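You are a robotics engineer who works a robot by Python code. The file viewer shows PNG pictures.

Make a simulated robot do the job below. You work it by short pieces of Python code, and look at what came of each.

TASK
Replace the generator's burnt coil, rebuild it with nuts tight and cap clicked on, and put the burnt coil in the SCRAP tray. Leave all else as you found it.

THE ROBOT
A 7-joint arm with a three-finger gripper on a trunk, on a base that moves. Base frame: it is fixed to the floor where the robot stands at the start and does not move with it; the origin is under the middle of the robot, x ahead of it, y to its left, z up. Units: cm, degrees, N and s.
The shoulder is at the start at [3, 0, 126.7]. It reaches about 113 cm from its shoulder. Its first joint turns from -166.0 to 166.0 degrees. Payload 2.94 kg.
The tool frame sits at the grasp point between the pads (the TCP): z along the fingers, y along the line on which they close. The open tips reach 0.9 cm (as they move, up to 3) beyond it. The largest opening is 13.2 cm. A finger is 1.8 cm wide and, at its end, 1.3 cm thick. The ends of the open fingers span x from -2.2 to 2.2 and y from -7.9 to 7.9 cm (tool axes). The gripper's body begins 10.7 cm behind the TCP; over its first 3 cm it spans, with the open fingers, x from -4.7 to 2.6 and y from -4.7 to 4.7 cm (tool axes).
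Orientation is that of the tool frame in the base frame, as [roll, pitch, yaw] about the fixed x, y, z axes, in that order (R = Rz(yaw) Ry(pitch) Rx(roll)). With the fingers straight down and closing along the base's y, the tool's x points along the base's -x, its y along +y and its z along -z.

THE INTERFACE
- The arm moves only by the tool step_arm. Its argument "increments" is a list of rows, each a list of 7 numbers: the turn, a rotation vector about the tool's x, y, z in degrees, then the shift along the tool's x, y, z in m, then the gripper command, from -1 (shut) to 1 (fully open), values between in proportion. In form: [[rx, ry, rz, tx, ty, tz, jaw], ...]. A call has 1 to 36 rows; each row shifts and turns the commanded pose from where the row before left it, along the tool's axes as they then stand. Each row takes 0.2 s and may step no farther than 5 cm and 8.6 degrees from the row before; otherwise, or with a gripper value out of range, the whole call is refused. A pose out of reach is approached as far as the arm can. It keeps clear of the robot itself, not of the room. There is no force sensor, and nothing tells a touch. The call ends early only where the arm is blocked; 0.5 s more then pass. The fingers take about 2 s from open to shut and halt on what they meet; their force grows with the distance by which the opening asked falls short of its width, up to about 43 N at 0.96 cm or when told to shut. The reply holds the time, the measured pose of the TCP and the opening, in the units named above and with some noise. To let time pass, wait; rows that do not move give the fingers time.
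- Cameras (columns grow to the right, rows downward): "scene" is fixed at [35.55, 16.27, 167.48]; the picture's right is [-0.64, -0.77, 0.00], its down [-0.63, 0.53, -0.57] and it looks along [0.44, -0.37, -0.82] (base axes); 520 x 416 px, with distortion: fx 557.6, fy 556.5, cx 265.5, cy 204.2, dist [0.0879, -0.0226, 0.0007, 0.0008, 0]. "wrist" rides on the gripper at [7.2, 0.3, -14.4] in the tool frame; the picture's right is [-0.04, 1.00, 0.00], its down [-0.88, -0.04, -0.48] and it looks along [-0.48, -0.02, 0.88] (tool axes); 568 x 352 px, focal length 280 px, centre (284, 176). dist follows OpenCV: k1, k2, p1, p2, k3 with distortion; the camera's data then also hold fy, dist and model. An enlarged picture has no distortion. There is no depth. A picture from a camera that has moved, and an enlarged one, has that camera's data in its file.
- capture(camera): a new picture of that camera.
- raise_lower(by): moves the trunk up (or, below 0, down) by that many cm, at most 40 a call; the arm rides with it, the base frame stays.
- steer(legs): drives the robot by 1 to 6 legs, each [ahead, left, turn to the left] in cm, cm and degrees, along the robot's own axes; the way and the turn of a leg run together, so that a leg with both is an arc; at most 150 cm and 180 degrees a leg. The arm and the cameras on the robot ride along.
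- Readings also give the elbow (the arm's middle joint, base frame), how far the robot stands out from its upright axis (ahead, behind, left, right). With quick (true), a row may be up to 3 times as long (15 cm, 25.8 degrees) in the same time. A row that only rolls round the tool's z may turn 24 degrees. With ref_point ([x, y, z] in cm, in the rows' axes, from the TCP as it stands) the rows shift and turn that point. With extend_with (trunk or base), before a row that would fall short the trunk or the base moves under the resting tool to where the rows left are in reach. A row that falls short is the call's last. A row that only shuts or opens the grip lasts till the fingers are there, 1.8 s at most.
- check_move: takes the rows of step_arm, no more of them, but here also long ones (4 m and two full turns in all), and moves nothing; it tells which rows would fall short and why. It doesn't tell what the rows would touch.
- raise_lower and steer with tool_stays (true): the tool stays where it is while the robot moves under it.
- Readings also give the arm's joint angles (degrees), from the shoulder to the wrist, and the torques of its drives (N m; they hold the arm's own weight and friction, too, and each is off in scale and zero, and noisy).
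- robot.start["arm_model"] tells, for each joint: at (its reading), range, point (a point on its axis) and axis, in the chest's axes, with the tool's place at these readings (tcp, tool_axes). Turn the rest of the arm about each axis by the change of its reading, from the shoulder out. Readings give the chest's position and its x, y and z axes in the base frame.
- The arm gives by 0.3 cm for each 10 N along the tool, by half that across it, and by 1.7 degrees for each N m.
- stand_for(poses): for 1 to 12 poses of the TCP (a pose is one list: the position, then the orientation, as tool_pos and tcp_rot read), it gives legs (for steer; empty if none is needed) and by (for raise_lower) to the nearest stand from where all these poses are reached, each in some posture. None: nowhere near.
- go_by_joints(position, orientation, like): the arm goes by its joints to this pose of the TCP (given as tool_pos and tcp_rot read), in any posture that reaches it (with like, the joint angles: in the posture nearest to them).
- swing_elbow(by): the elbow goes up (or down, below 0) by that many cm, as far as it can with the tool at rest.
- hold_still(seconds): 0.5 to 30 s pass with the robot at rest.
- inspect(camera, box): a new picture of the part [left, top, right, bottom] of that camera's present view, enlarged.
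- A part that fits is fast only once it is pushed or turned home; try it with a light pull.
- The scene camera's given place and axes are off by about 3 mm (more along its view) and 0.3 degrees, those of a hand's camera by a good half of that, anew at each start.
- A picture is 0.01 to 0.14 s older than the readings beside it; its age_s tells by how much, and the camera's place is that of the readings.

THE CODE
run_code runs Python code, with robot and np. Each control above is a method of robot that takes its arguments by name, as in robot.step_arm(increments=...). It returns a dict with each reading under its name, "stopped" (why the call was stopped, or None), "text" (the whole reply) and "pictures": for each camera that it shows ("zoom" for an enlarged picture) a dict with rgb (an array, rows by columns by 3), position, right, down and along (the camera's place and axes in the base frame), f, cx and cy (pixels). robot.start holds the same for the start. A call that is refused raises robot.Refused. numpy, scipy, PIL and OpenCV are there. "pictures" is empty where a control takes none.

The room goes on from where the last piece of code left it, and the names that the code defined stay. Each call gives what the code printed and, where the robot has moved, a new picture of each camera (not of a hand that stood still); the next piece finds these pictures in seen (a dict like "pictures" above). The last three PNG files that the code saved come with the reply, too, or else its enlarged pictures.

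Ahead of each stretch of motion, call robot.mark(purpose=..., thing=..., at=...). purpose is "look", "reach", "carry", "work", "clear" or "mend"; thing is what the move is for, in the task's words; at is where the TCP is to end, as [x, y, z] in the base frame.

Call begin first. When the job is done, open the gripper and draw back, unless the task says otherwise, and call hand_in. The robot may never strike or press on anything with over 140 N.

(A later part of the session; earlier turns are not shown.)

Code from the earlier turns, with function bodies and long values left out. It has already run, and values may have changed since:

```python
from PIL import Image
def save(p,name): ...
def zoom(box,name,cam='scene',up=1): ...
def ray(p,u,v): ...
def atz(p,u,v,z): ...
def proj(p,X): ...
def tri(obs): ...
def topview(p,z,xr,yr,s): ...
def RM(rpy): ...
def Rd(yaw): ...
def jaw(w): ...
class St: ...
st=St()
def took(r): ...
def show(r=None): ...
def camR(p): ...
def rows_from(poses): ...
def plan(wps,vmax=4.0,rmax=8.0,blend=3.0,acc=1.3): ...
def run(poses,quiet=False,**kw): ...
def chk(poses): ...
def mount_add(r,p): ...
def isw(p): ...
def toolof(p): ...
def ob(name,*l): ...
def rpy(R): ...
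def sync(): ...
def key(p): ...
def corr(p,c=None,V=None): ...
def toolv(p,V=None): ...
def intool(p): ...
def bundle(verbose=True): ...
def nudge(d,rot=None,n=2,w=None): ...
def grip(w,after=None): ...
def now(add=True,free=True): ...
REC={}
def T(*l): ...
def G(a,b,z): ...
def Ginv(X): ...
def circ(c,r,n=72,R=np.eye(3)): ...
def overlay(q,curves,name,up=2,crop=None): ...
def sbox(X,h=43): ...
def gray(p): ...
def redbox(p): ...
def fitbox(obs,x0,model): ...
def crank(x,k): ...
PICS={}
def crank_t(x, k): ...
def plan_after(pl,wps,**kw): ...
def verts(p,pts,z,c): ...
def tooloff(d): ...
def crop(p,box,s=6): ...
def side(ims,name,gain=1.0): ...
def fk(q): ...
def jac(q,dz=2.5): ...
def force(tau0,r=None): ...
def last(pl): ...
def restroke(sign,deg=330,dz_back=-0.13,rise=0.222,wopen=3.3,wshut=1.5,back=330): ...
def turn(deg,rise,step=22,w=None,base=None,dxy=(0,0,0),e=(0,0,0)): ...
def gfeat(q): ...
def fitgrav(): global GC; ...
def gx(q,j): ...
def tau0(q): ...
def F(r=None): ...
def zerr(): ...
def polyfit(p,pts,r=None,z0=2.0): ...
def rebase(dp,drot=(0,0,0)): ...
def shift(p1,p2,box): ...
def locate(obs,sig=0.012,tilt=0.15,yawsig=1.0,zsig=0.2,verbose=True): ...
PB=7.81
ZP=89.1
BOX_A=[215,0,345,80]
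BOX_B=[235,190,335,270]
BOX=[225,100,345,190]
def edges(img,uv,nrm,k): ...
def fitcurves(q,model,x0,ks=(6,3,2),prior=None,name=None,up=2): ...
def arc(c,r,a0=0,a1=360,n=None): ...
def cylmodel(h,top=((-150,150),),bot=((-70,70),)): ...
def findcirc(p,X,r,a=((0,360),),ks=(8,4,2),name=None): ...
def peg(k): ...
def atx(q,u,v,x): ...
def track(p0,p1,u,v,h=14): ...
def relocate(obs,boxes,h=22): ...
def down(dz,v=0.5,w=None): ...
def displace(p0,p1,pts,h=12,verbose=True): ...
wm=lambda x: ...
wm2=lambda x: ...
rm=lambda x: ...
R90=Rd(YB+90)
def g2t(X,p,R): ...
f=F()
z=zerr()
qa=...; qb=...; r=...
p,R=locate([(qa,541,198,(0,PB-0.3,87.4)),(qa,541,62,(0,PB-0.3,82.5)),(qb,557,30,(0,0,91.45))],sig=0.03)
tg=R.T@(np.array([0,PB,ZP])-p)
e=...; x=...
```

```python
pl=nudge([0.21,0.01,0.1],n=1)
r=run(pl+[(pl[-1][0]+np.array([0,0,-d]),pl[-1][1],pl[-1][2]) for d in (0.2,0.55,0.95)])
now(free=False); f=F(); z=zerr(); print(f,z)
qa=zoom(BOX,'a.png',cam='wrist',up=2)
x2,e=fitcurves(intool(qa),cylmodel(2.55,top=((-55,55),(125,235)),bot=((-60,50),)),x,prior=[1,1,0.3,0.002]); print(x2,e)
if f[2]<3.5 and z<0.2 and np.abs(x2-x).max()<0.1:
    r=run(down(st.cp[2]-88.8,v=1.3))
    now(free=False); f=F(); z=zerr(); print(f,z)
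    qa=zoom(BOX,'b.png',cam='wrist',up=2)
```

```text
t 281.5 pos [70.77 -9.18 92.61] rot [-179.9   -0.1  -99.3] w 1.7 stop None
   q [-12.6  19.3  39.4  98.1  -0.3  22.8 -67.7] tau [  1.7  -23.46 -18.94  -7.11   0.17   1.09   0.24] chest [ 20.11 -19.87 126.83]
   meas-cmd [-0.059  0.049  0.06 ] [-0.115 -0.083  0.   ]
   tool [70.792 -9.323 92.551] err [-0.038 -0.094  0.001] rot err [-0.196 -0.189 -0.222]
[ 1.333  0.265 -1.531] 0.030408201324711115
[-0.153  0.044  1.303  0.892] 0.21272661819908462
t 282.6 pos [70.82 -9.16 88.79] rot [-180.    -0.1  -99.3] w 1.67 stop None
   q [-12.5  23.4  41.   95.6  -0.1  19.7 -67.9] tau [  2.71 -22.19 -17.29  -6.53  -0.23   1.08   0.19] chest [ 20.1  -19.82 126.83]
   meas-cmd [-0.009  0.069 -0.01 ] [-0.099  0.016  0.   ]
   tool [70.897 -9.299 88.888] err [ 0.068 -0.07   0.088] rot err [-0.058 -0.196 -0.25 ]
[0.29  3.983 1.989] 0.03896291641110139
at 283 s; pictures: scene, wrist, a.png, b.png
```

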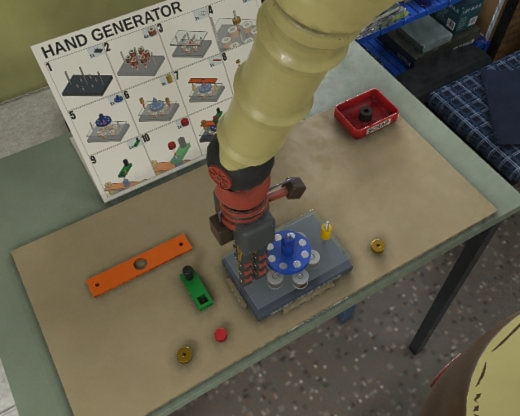

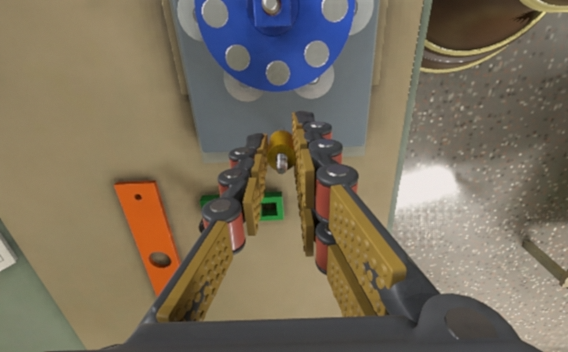

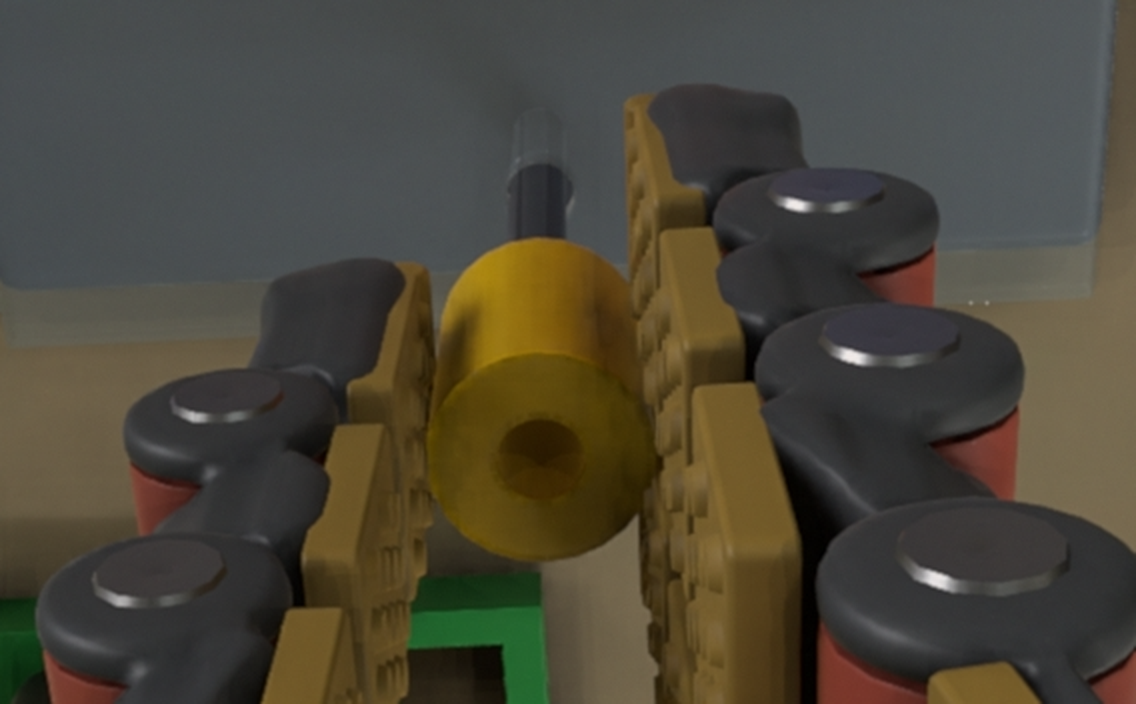

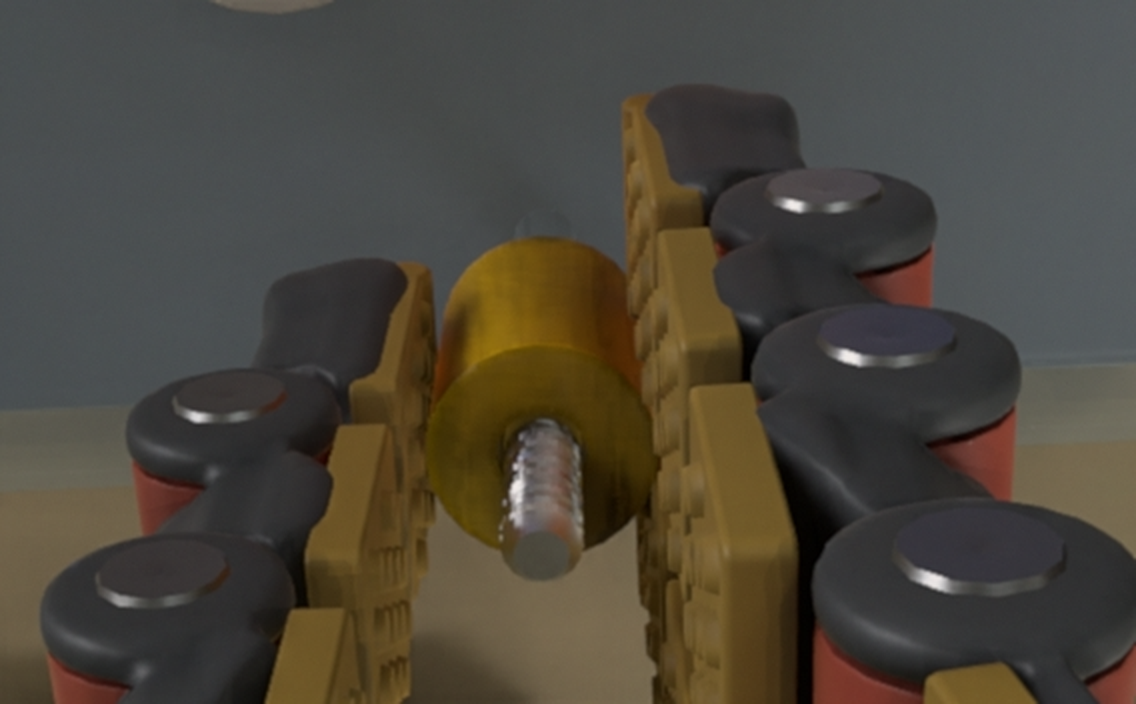

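```python
robot.mark(purpose="clear", thing="left yellow spacer", at=list(map(float,st.cp+[0,0,5])))
r=run(grip(3.2))
qb=zoom(BOX,'b.png',cam='wrist',up=2); PICS['spL_back']=qb; REC['spL_back']=(st.cp.copy(),st.cR.copy())
a0=Ginv(st.cp)
robot.mark(purpose="reach", thing="orange bridge", at=list(map(float,G(13.55,21.3,83.9))))
pl=plan([dict(p=G(a0[0],a0[1],94),R=R90,w=3.6,b=1.3),dict(p=G(13.55,21.3,93.0),R=R90,w=5,b=4),dict(p=G(13.55,21.3,87.0),R=R90,w=5,b=0.5),dict(p=G(13.55,21.3,84.05),R=R90,w=5,v=1.3)],rmax=8.5)
r=run(pl)
q=zoom([130,0,440,290],'c.png',cam='wrist',up=2)
side([PICS['br_dn']['rgb'],PICS['br_rel']['rgb'],q['rgb']],'cmp.png')
```

```text
t 283.6 pos [70.83 -9.27 88.73] rot [-180.    -0.2  -99.3] w 3.15 stop None
   q [-12.6  23.4  40.9  95.6  -0.3  19.8 -67.7] tau [  0.97 -24.5  -18.38  -7.18   0.04   0.9    0.25] chest [ 20.1  -19.87 126.83]
   meas-cmd [ 0.001 -0.041 -0.07 ] [-0.197  0.032 -0.   ]
t 286.5 pos [86.23  2.12 84.14] rot [-179.7    0.2  -99.3] w 4.96 stop None
   q [-19.1  47.9  29.6  67.    0.1  34.8 -61.6] tau [  0.94 -33.33 -21.74  -9.71   0.09   0.74   0.28] chest [ 20.22 -19.74 126.82]
   meas-cmd [-0.096  0.005  0.09 ] [ 0.149 -0.328 -0.001]
at 287 s; pictures: scene, wrist, b.png, c.png, cmp.png
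```

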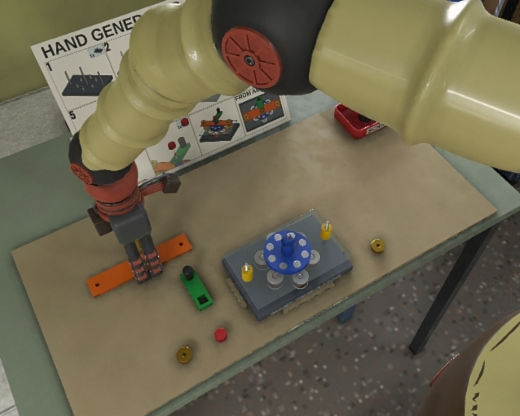

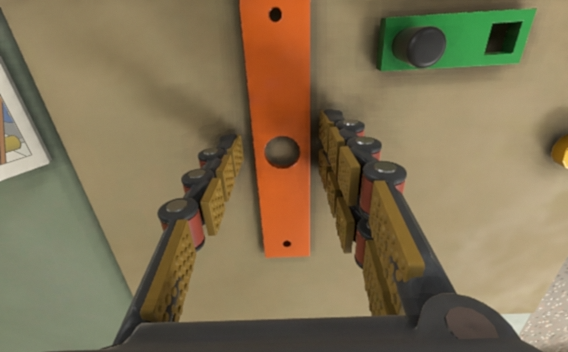

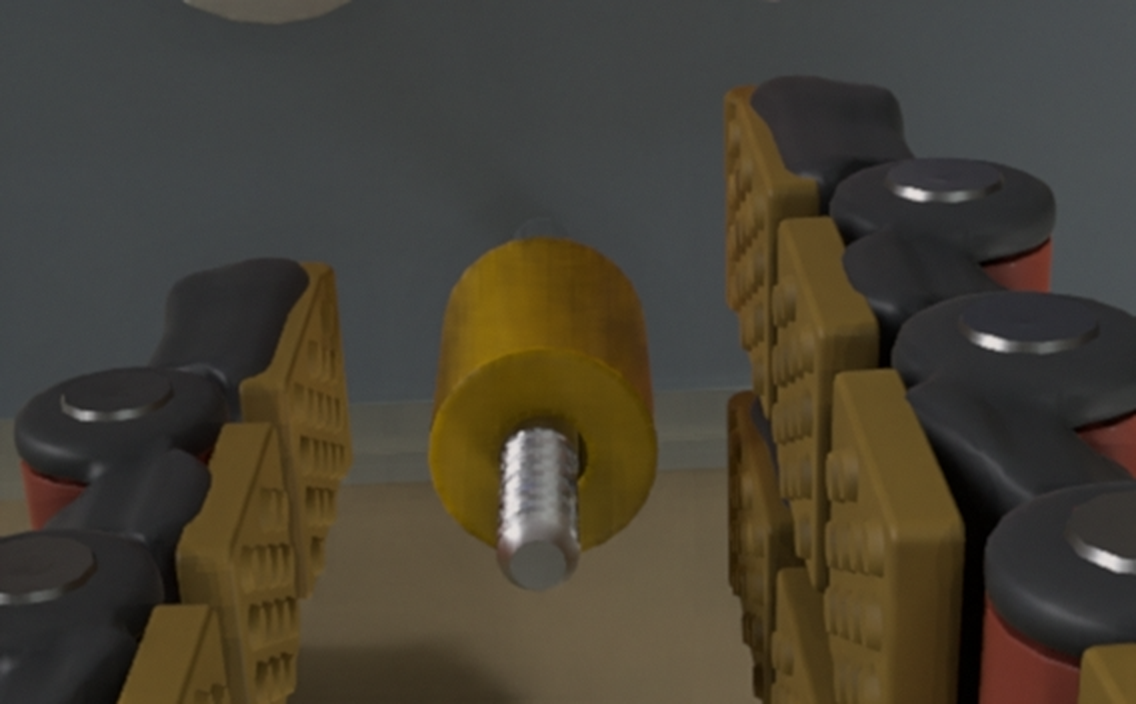

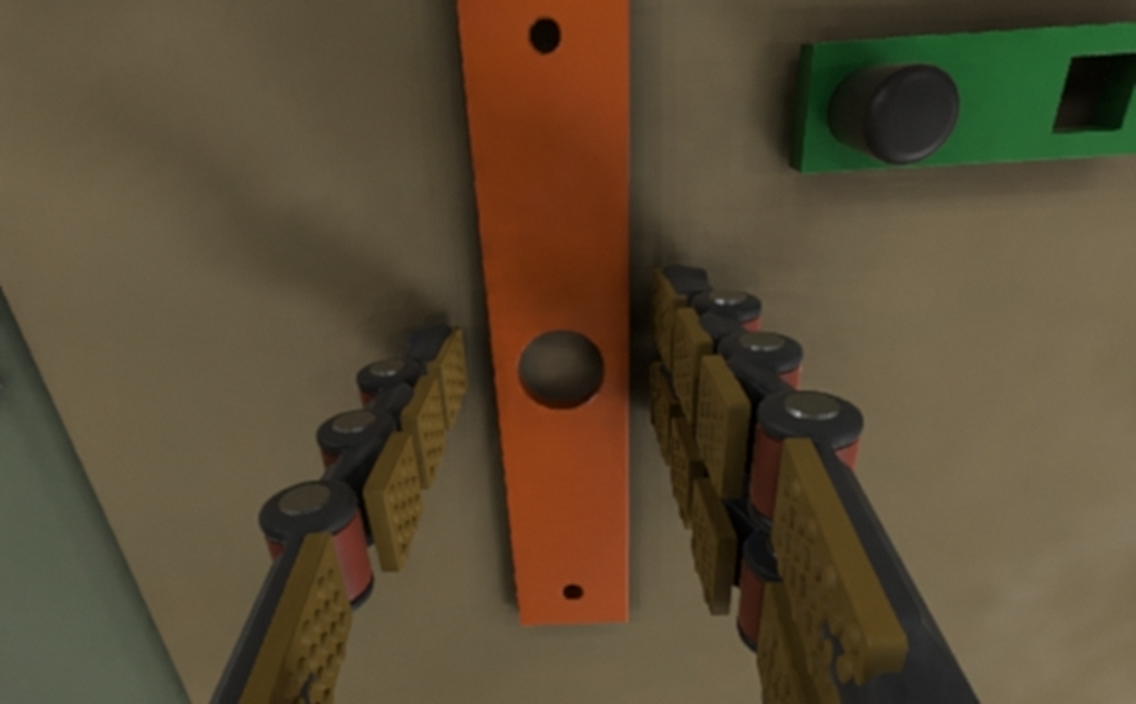

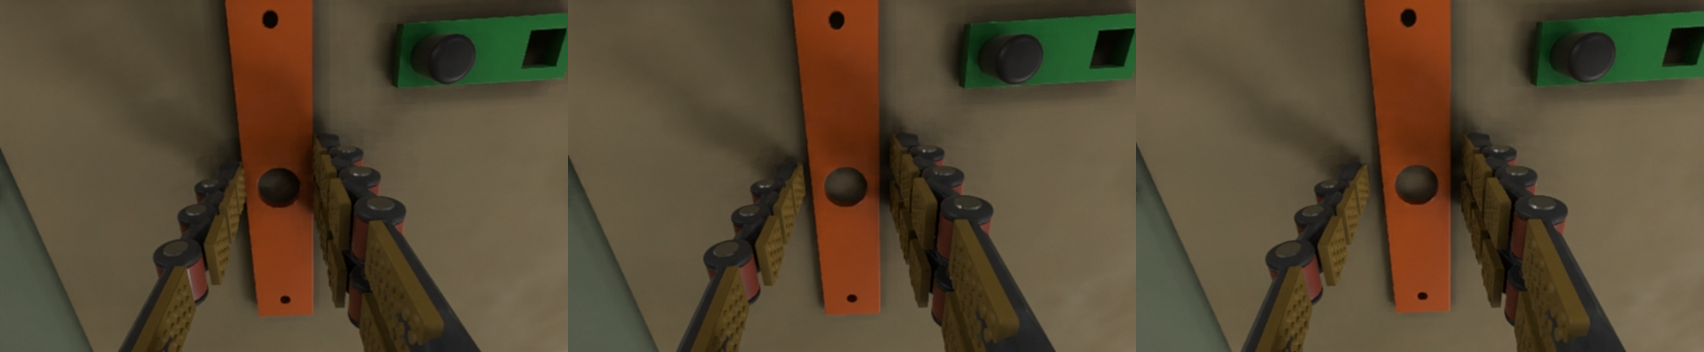

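```python
r=run(grip(2.4,nudge([0,0.09,0.15],n=1)))
now(free=False); print(F(),zerr())
q=zoom([130,0,440,290],'c.png',cam='wrist',up=2)
side([PICS['br_dn']['rgb'],q['rgb']],'cmp.png')
side([PICS['br_up_a']['rgb'],PICS['br_up_b']['rgb'],PICS['br_up_c']['rgb']],'cmp2.png')
```

```text
t 287.8 pos [86.15  2.02 83.87] rot [-179.7    0.1  -99.3] w 3.53 stop None
   q [-19.1  48.   29.7  67.    0.   34.7 -61.5] tau [  1.71 -33.01 -21.68 -10.03  -0.01   0.79   0.23] chest [ 20.21 -19.73 126.82]
   meas-cmd [-0.087 -0.11  -0.03 ] [ 0.05  -0.312 -0.   ]
   tool [86.254  1.954 83.874] err [ 0.016 -0.176 -0.026] rot err [-0.015 -0.226 -0.163]
[-0.123  1.006  0.634] -0.028019292878767033
at 288 s; pictures: scene, wrist, c.png, cmp.png, cmp2.png
```

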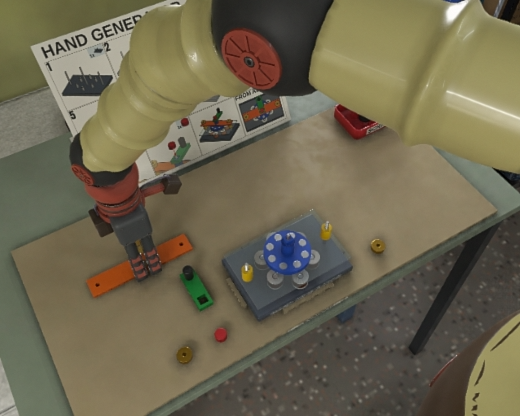

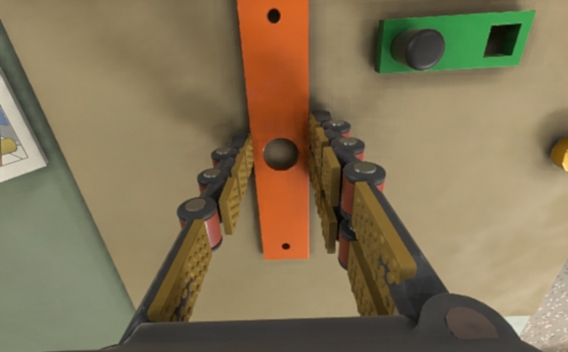

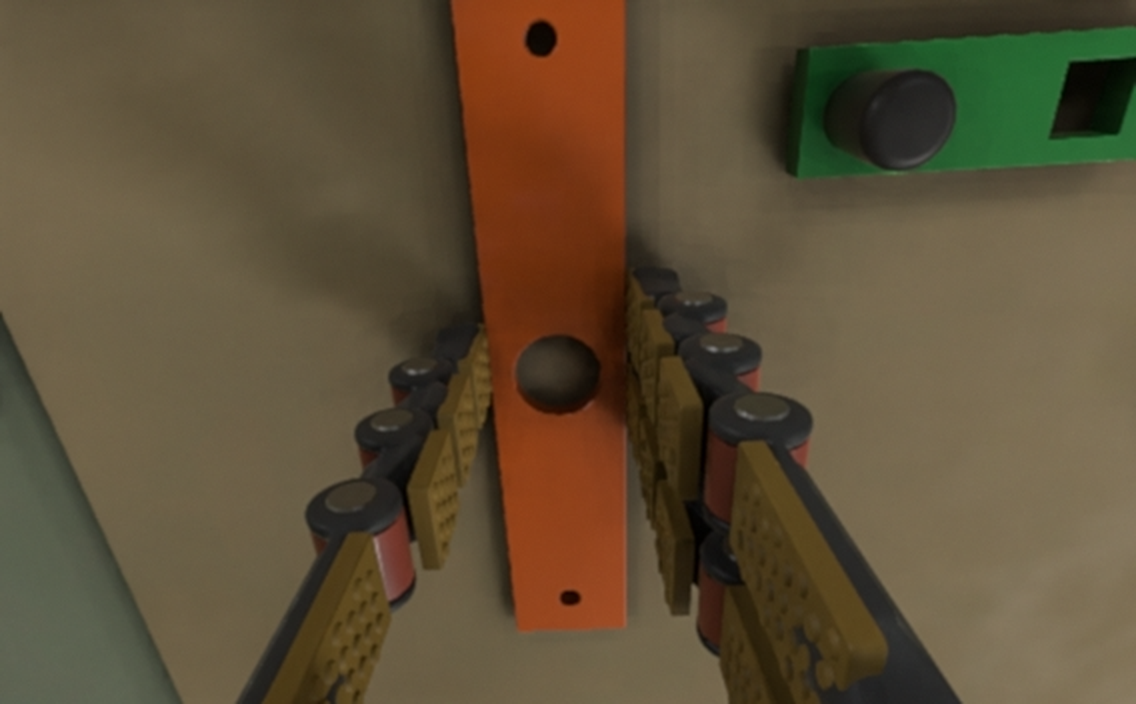

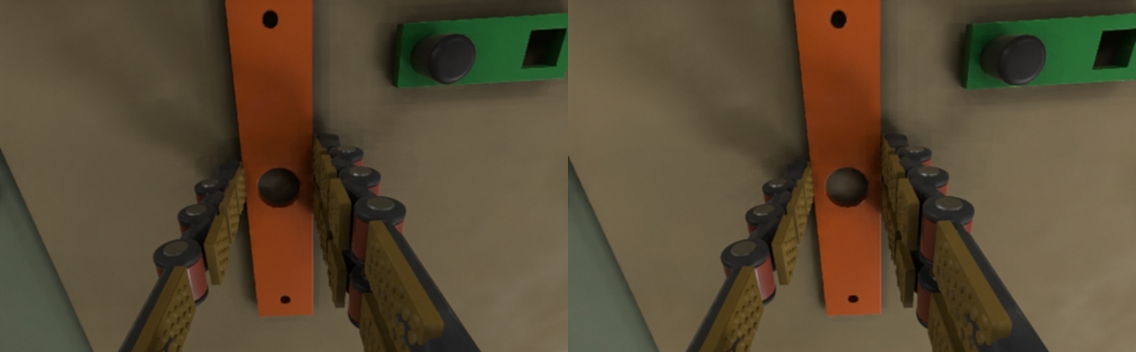

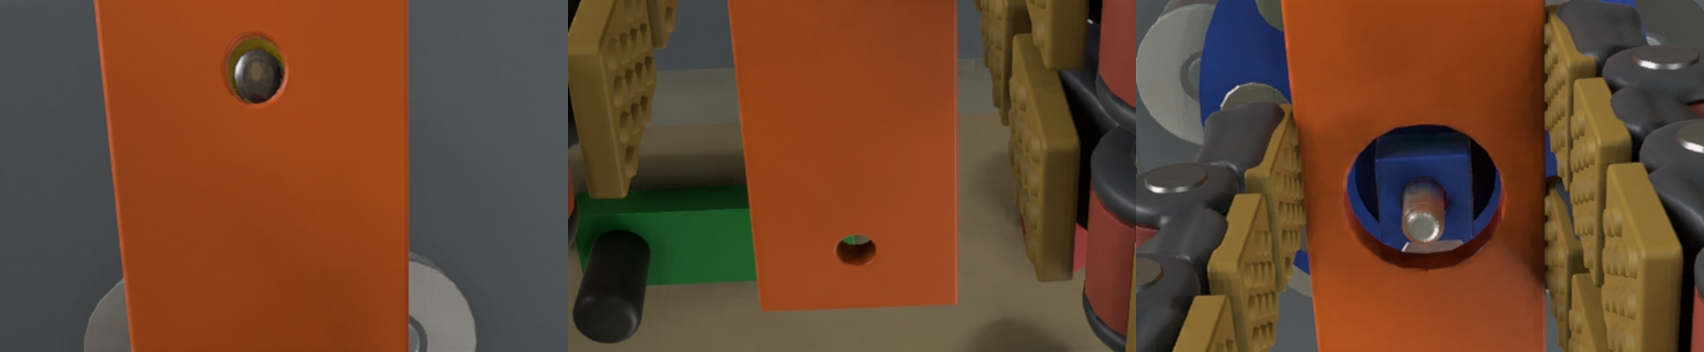

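```python
robot.mark(purpose="carry", thing="orange bridge", at=list(map(float,REC['bridge_on'][0])))
a0=Ginv(st.cp); pu,Ru=REC['bridge_up']
pl=plan([dict(p=G(a0[0],a0[1],96.3),R=R90,b=3.5),dict(p=np.r_[pu[:2],96.3],R=Ru,b=0.6),dict(p=np.r_[pu[:2],94.3],R=Ru,v=1,b=0.1),dict(p=pu,R=Ru,v=0.7)],rmax=8.5)
r=run(pl)
now(); print(F(),zerr())
qa=zoom(BOX_A,'a.png',cam='wrist',up=2); qb=zoom(BOX_B,'b.png',cam='wrist',up=2); qc=zoom([215,110,345,190],'c.png',cam='wrist',up=2)
im=np.vstack([np.hstack([PICS[k]['rgb'] for k in ('br_up_a','br_up_b','br_up_c')]),np.hstack([q['rgb'] for q in (qa,qb,qc)])])
Image.fromarray(im.astype(np.uint8)).save('cmp.png')
```

```text
t 291.4 pos [ 69.72 -17.15  92.88] rot [-179.7    0.1  -99.3] w 3.53 stop None
   q [ -3.4  16.3  41.4 100.6   0.2  21.3 -77.4] tau [  1.54 -22.42 -18.67  -7.27   0.12   0.74   0.31] chest [ 20.15 -19.96 126.76]
   meas-cmd [ 0.105 -0.013 -0.09 ] [ 0.05  -0.312 -0.1  ]
   tool [ 69.553 -17.213  92.74 ] err [-0.063 -0.076 -0.23 ] rot err [ 0.046 -0.168 -0.373]
[ 0.177  0.382 -0.577] -0.16004442297212762
at 291 s; pictures: scene, wrist, b.png, c.png, cmp.png
```

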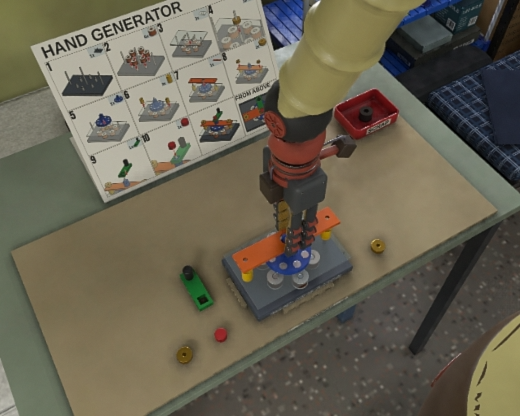

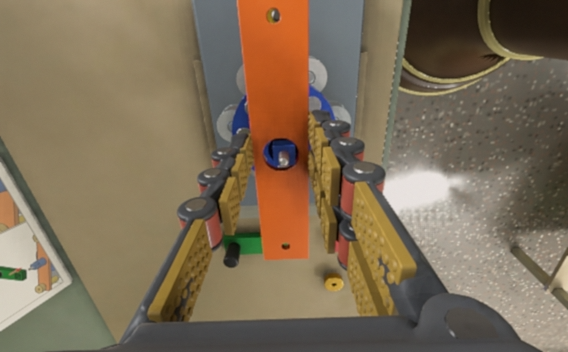

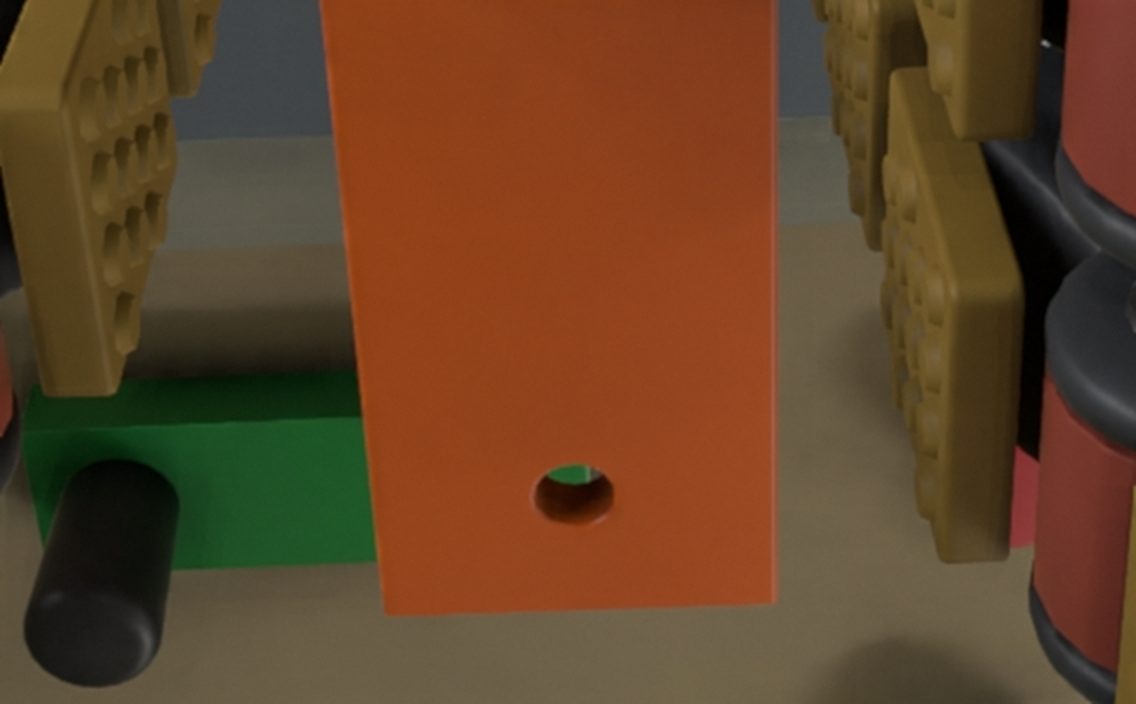

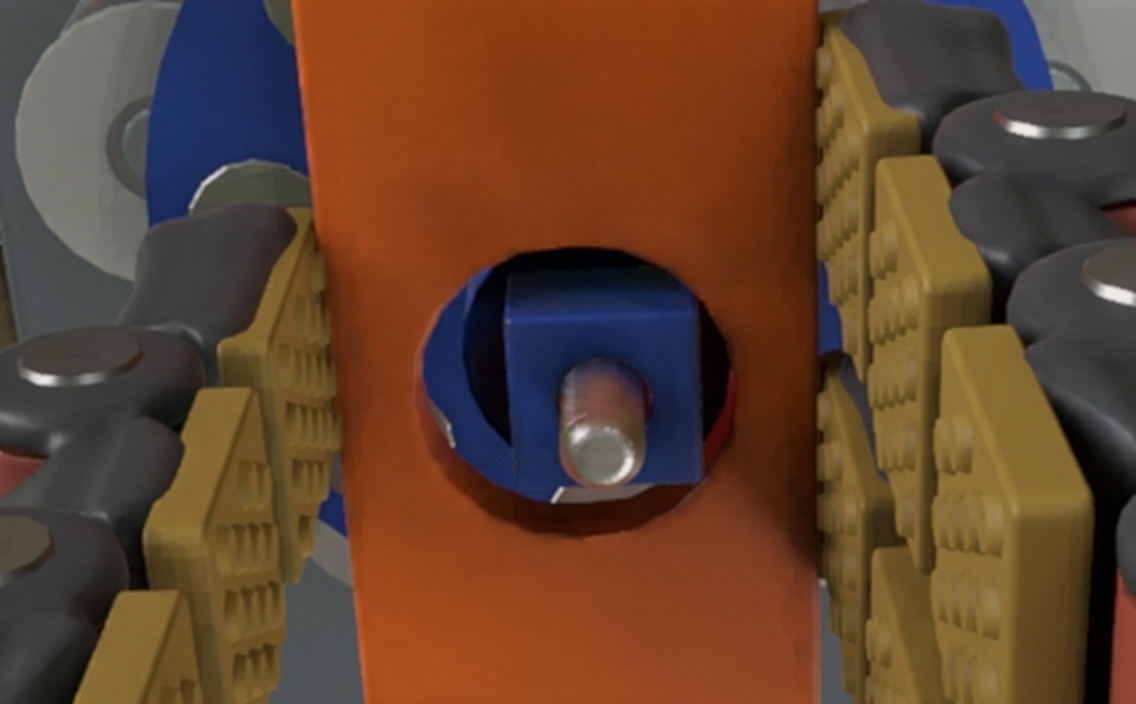

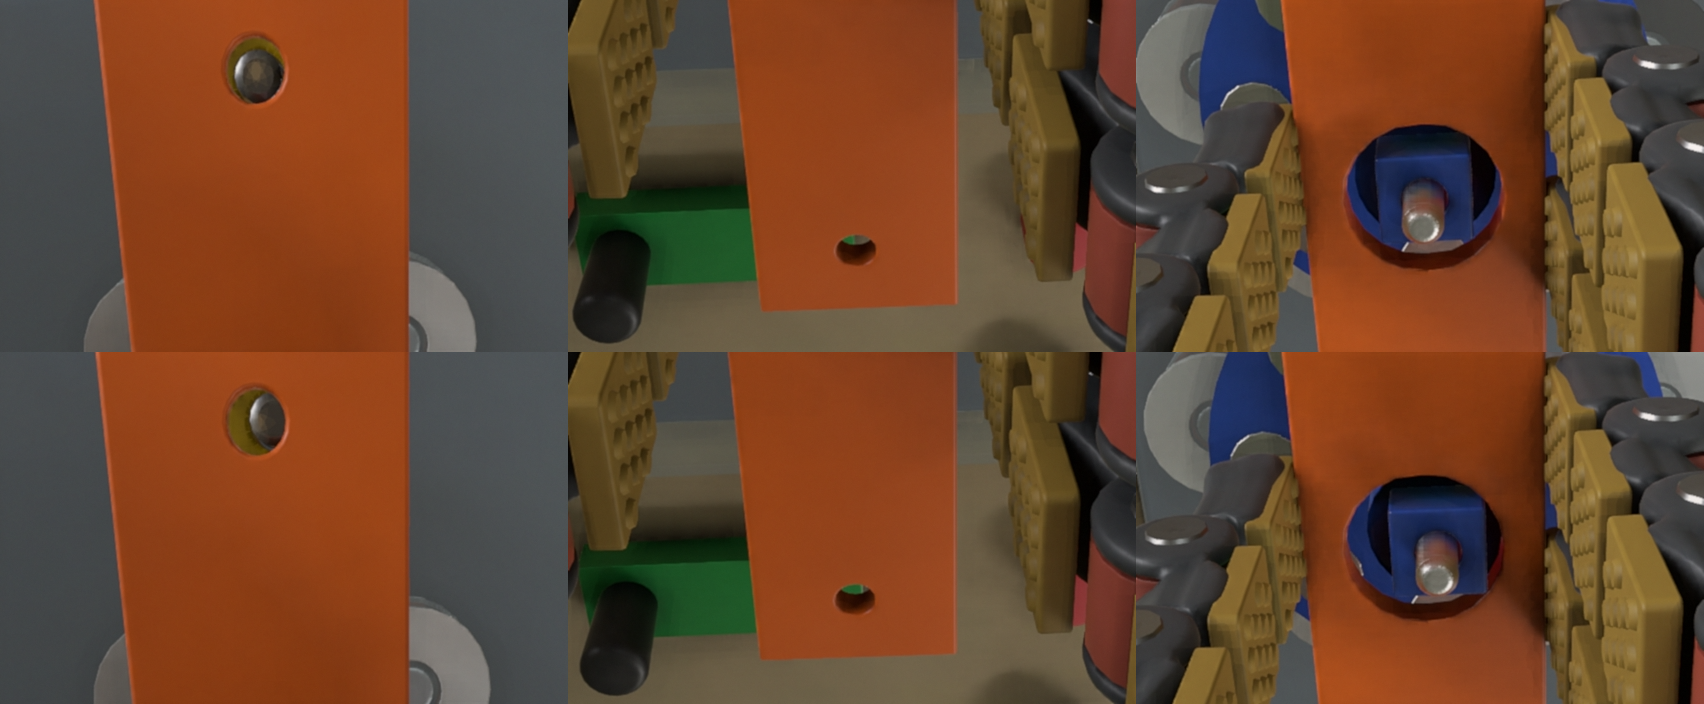

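```python
r=run(nudge([0.01,0.2,0.0],n=1)+[(st.cp+st.cR@np.array([0.01,0.2,0.45]),st.cR,st.cw)])
now(); print(F(),zerr())
qa=zoom([245,0,305,40],'a.png',cam='wrist',up=2); qb=zoom([255,225,315,265],'b.png',cam='wrist',up=2); qc=zoom([250,130,315,178],'c.png',cam='wrist',up=2)
```

```text
t 292.1 pos [ 69.33 -17.12  92.55] rot [-179.7    0.1  -99.3] w 3.53 stop None
   q [ -3.4  16.3  41.6 100.7   0.3  20.8 -77.4] tau [  1.16 -20.55 -18.41  -6.99   0.11   0.64   0.3 ] chest [ 20.06 -19.95 126.86]
   meas-cmd [-0.086 -0.005  0.03 ] [ 0.05  -0.312 -0.1  ]
   tool [ 69.447 -17.314  92.598] err [ 0.031 -0.199  0.078] rot err [ 0.074 -0.36  -0.26 ]
[-0.243  0.389  1.963] 0.05417460083179293
at 292 s; pictures: scene, wrist, a.png, b.png, c.png
```

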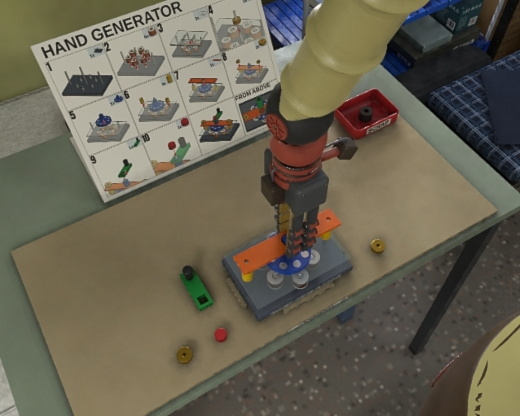

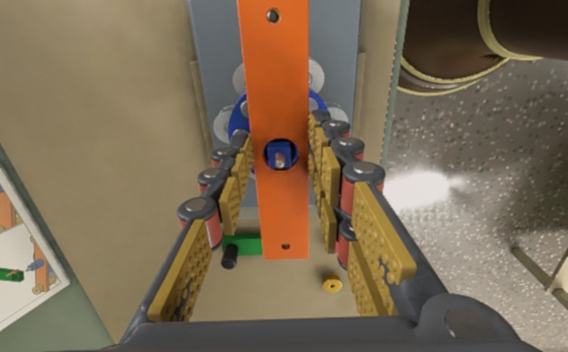

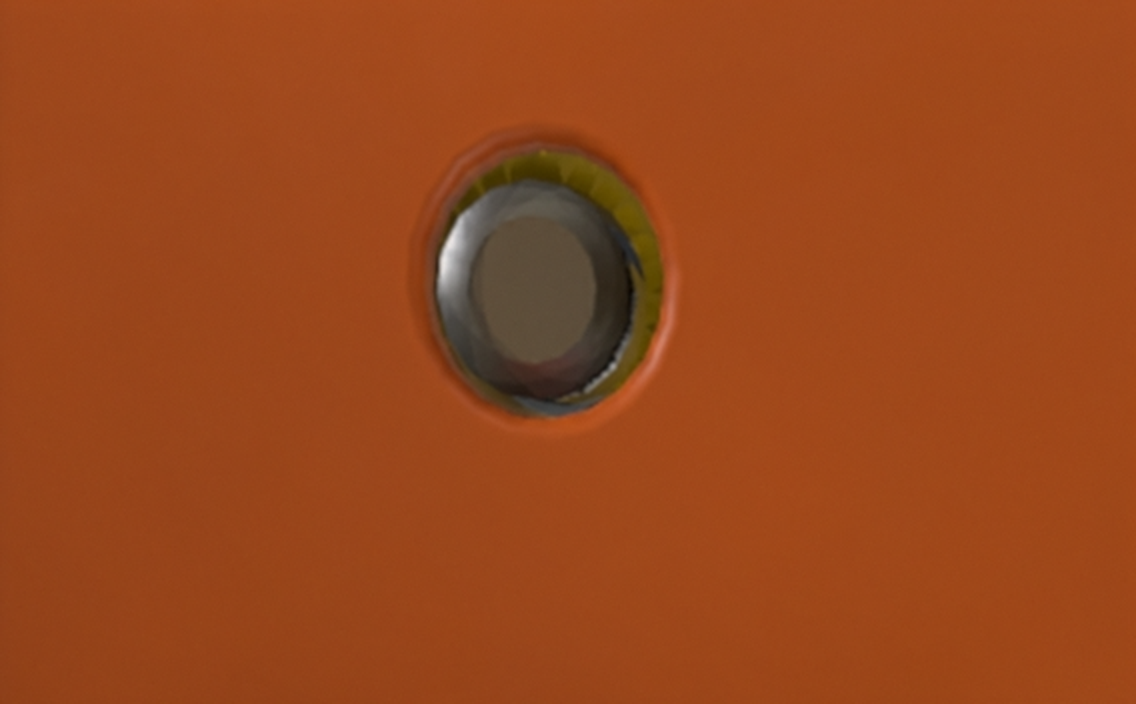

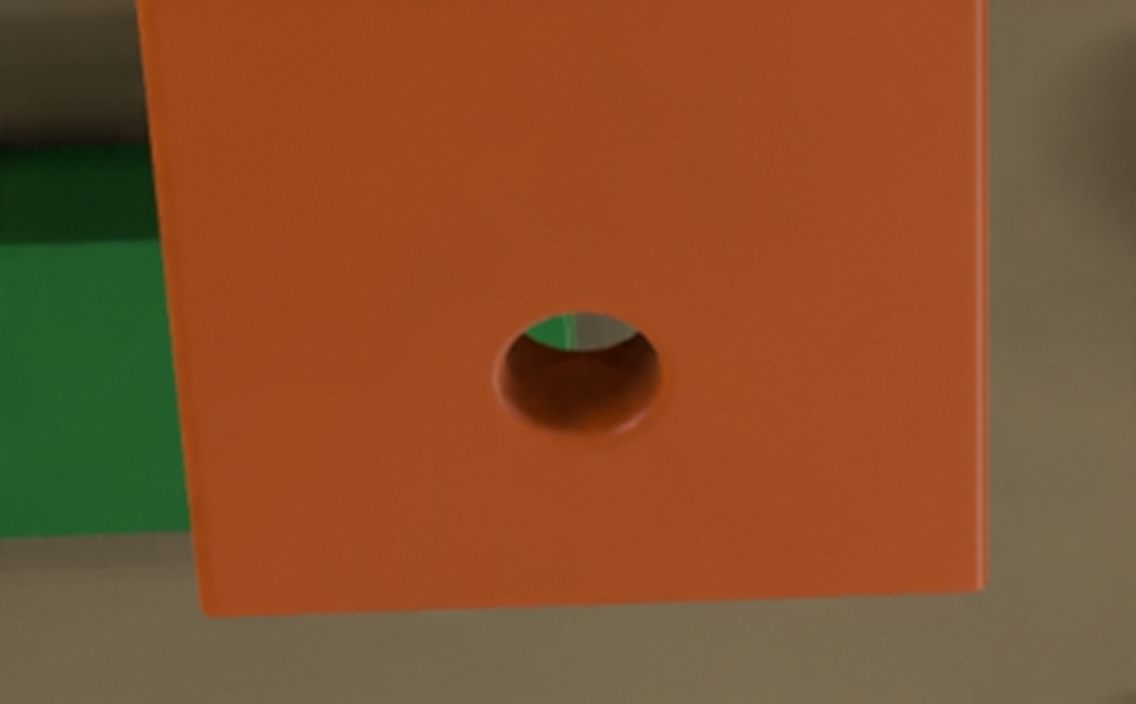

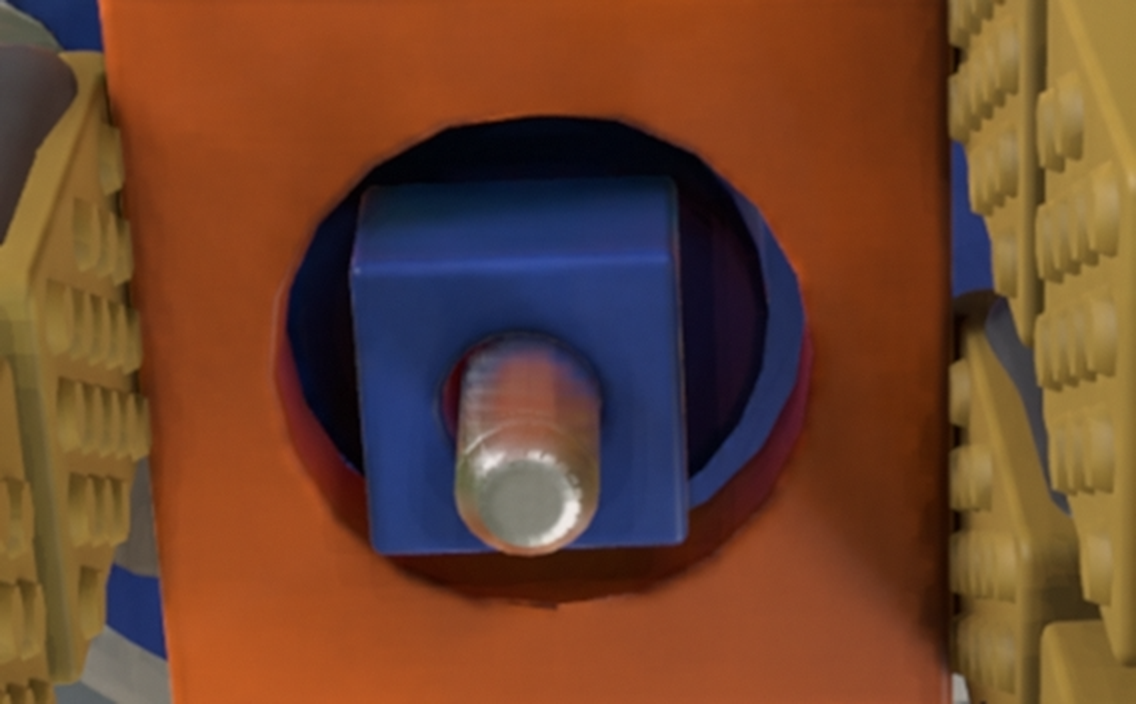

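```python
qa0=zoom(BOX_A,'a.png',cam='wrist',up=2); qb0=zoom(BOX_B,'b.png',cam='wrist',up=2)
pl=nudge([-0.01,-0.06,0.1],n=1)
r=run(pl+[(pl[-1][0]+np.array([0,0,-d]),pl[-1][1],pl[-1][2]) for d in (0.35,0.75)])
now(free=False); f=F(); z=zerr(); print(f,z)
qa=zoom(BOX_A,'a.png',cam='wrist',up=2); qb=zoom(BOX_B,'b.png',cam='wrist',up=2)
im=np.vstack([np.hstack([q['rgb'] for q in (qa0,qb0)]),np.hstack([q['rgb'] for q in (qa,qb)])])
Image.fromarray(im.astype(np.uint8)).save('cmp.png')
```

```text
t 293.2 pos [ 69.42 -17.05  91.77] rot [-179.7    0.1  -99.3] w 3.53 stop None
   q [ -3.5  18.1  40.8 101.1   0.2  19.5 -77.4] tau [  1.67 -22.19 -17.77  -7.51   0.17   0.78   0.15] chest [ 20.13 -19.85 126.81]
   meas-cmd [-0.057  0.065  0.1  ] [ 0.05  -0.312 -0.1  ]
   tool [ 69.43  -17.081  91.667] err [-0.048  0.034 -0.003] rot err [ 0.068 -0.329 -0.101]
[ 0.188 -0.035  0.204] 0.048375551445296594
at 293 s; pictures: scene, wrist, a.png, b.png, cmp.png
```

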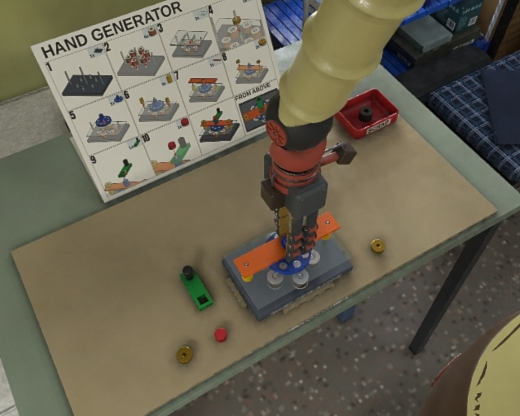

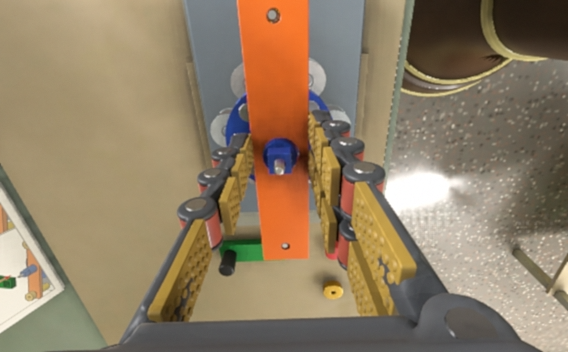

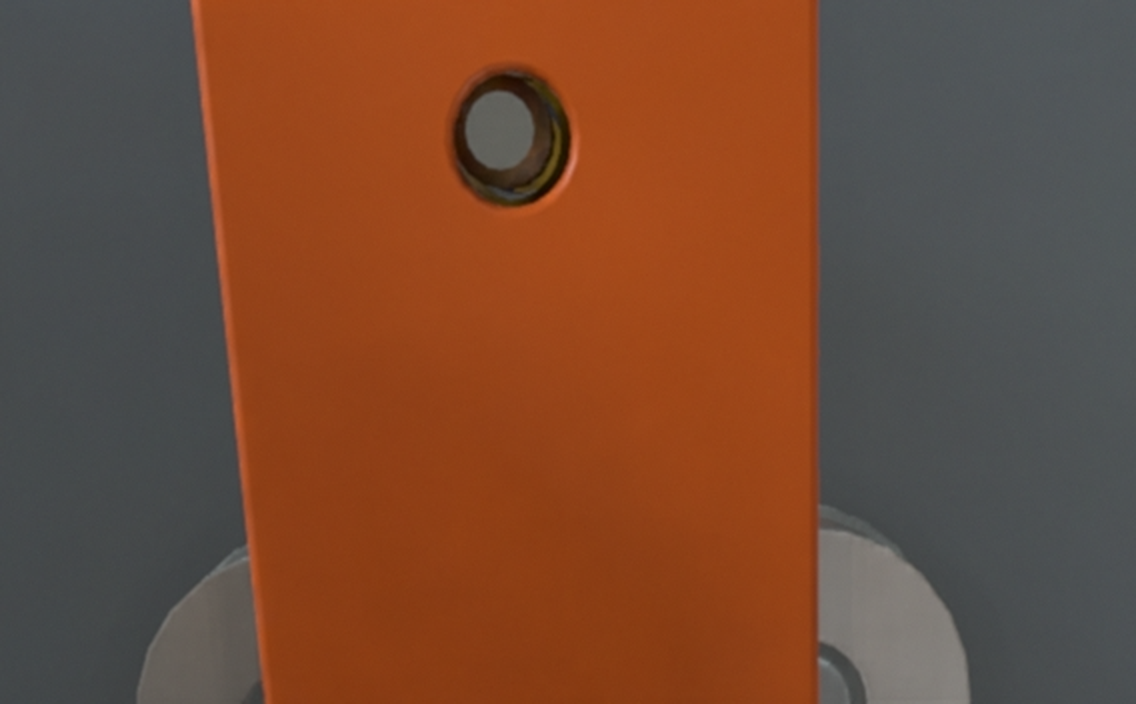

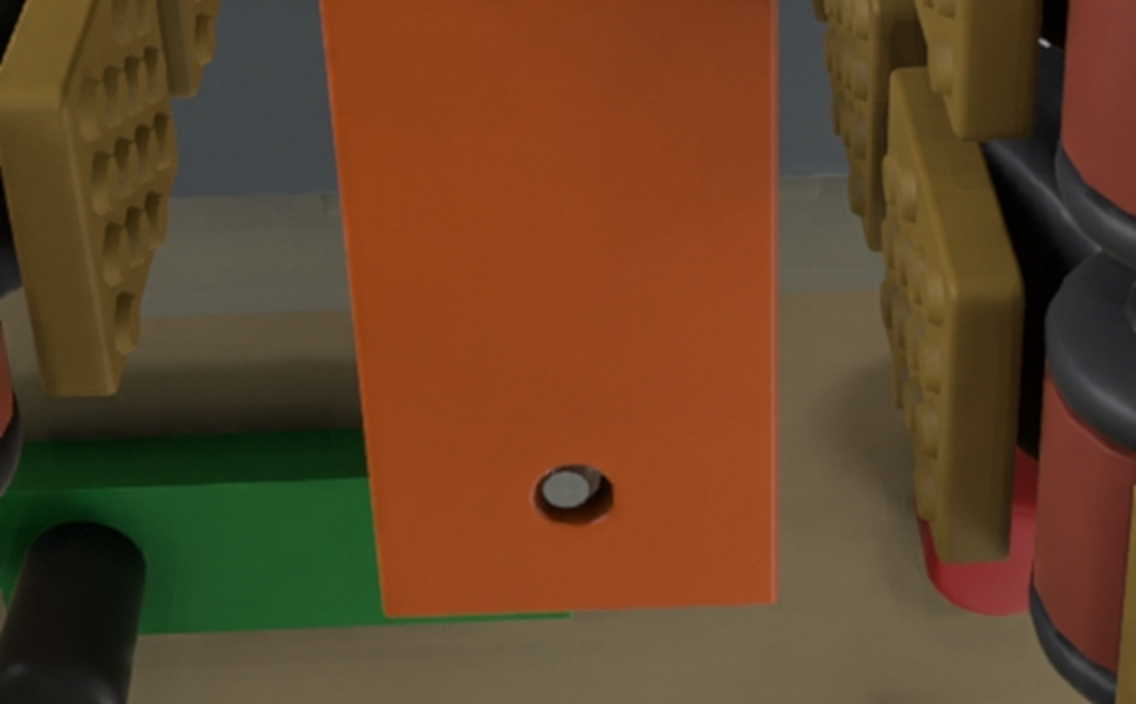

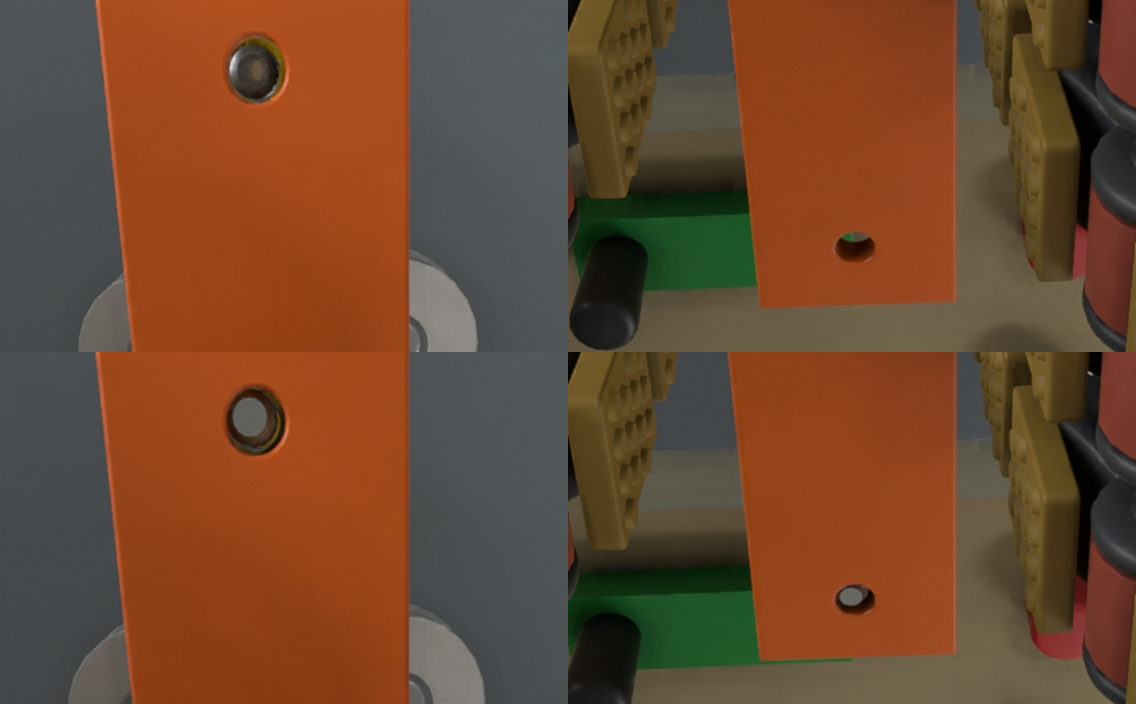

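```python
p1=st.cp+st.cR@np.array([0.02,-0.05,0.3]); 
r=run([(p1,st.cR,st.cw),(np.r_[p1[:2],90.85],st.cR,st.cw),(np.r_[p1[:2],90.42],st.cR,st.cw)])
now(free=False); f=F(); z=zerr(); print(f,z)
if f[2]<8:
    robot.mark(purpose="clear", thing="orange bridge", at=list(map(float,st.cp+[0,0,5])))
    r=run(grip(4.8)); now()
qa=zoom(BOX_A,'a.png',cam='wrist',up=2); qb=zoom(BOX_B,'b.png',cam='wrist',up=2); qc=zoom([215,110,345,190],'c.png',cam='wrist',up=2)
im=np.vstack([np.hstack([PICS[k]['rgb'] for k in ('br_on_a','br_on_b','br_on_c')]),np.hstack([q['rgb'] for q in (qa,qb,qc)])])
Image.fromarray(im.astype(np.uint8)).save('cmp.png')
zoom([225,195,355,300],'s.png',up=2)
```

```text
t 294.1 pos [ 69.45 -17.22  90.45] rot [-179.9   -0.1  -99.3] w 3.53 stop None
   q [ -3.3  19.5  41.2 100.2   0.3  18.7 -77.5] tau [  1.42 -23.21 -17.97  -6.24   0.15   0.69   0.24] chest [ 20.13 -19.84 126.81]
   meas-cmd [-0.073 -0.078  0.03 ] [-0.115 -0.083 -0.1  ]
   tool [ 69.407 -17.302  90.346] err [-0.116 -0.16  -0.074] rot err [-0.035 -0.021 -0.303]
[0.129 0.101 0.182] -0.021912736761699136
t 294.8 pos [ 69.5  -17.14  90.43] rot [-179.9    0.1  -99.1] w 4.81 stop None
   q [ -3.4  19.7  41.2 100.1   0.   18.7 -77.5] tau [  0.49 -22.98 -18.33  -6.14   0.06   0.74   0.21] chest [ 20.12 -19.84 126.81]
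   meas-cmd [-0.023  0.002  0.01 ] [ 0.083 -0.115  0.1  ]
   tool [ 69.638 -17.288  90.353] err [ 0.114 -0.145 -0.067] rot err [ 0.005 -0.109 -0.127]
at 295 s; pictures: scene, wrist, c.png, cmp.png, s.png
```

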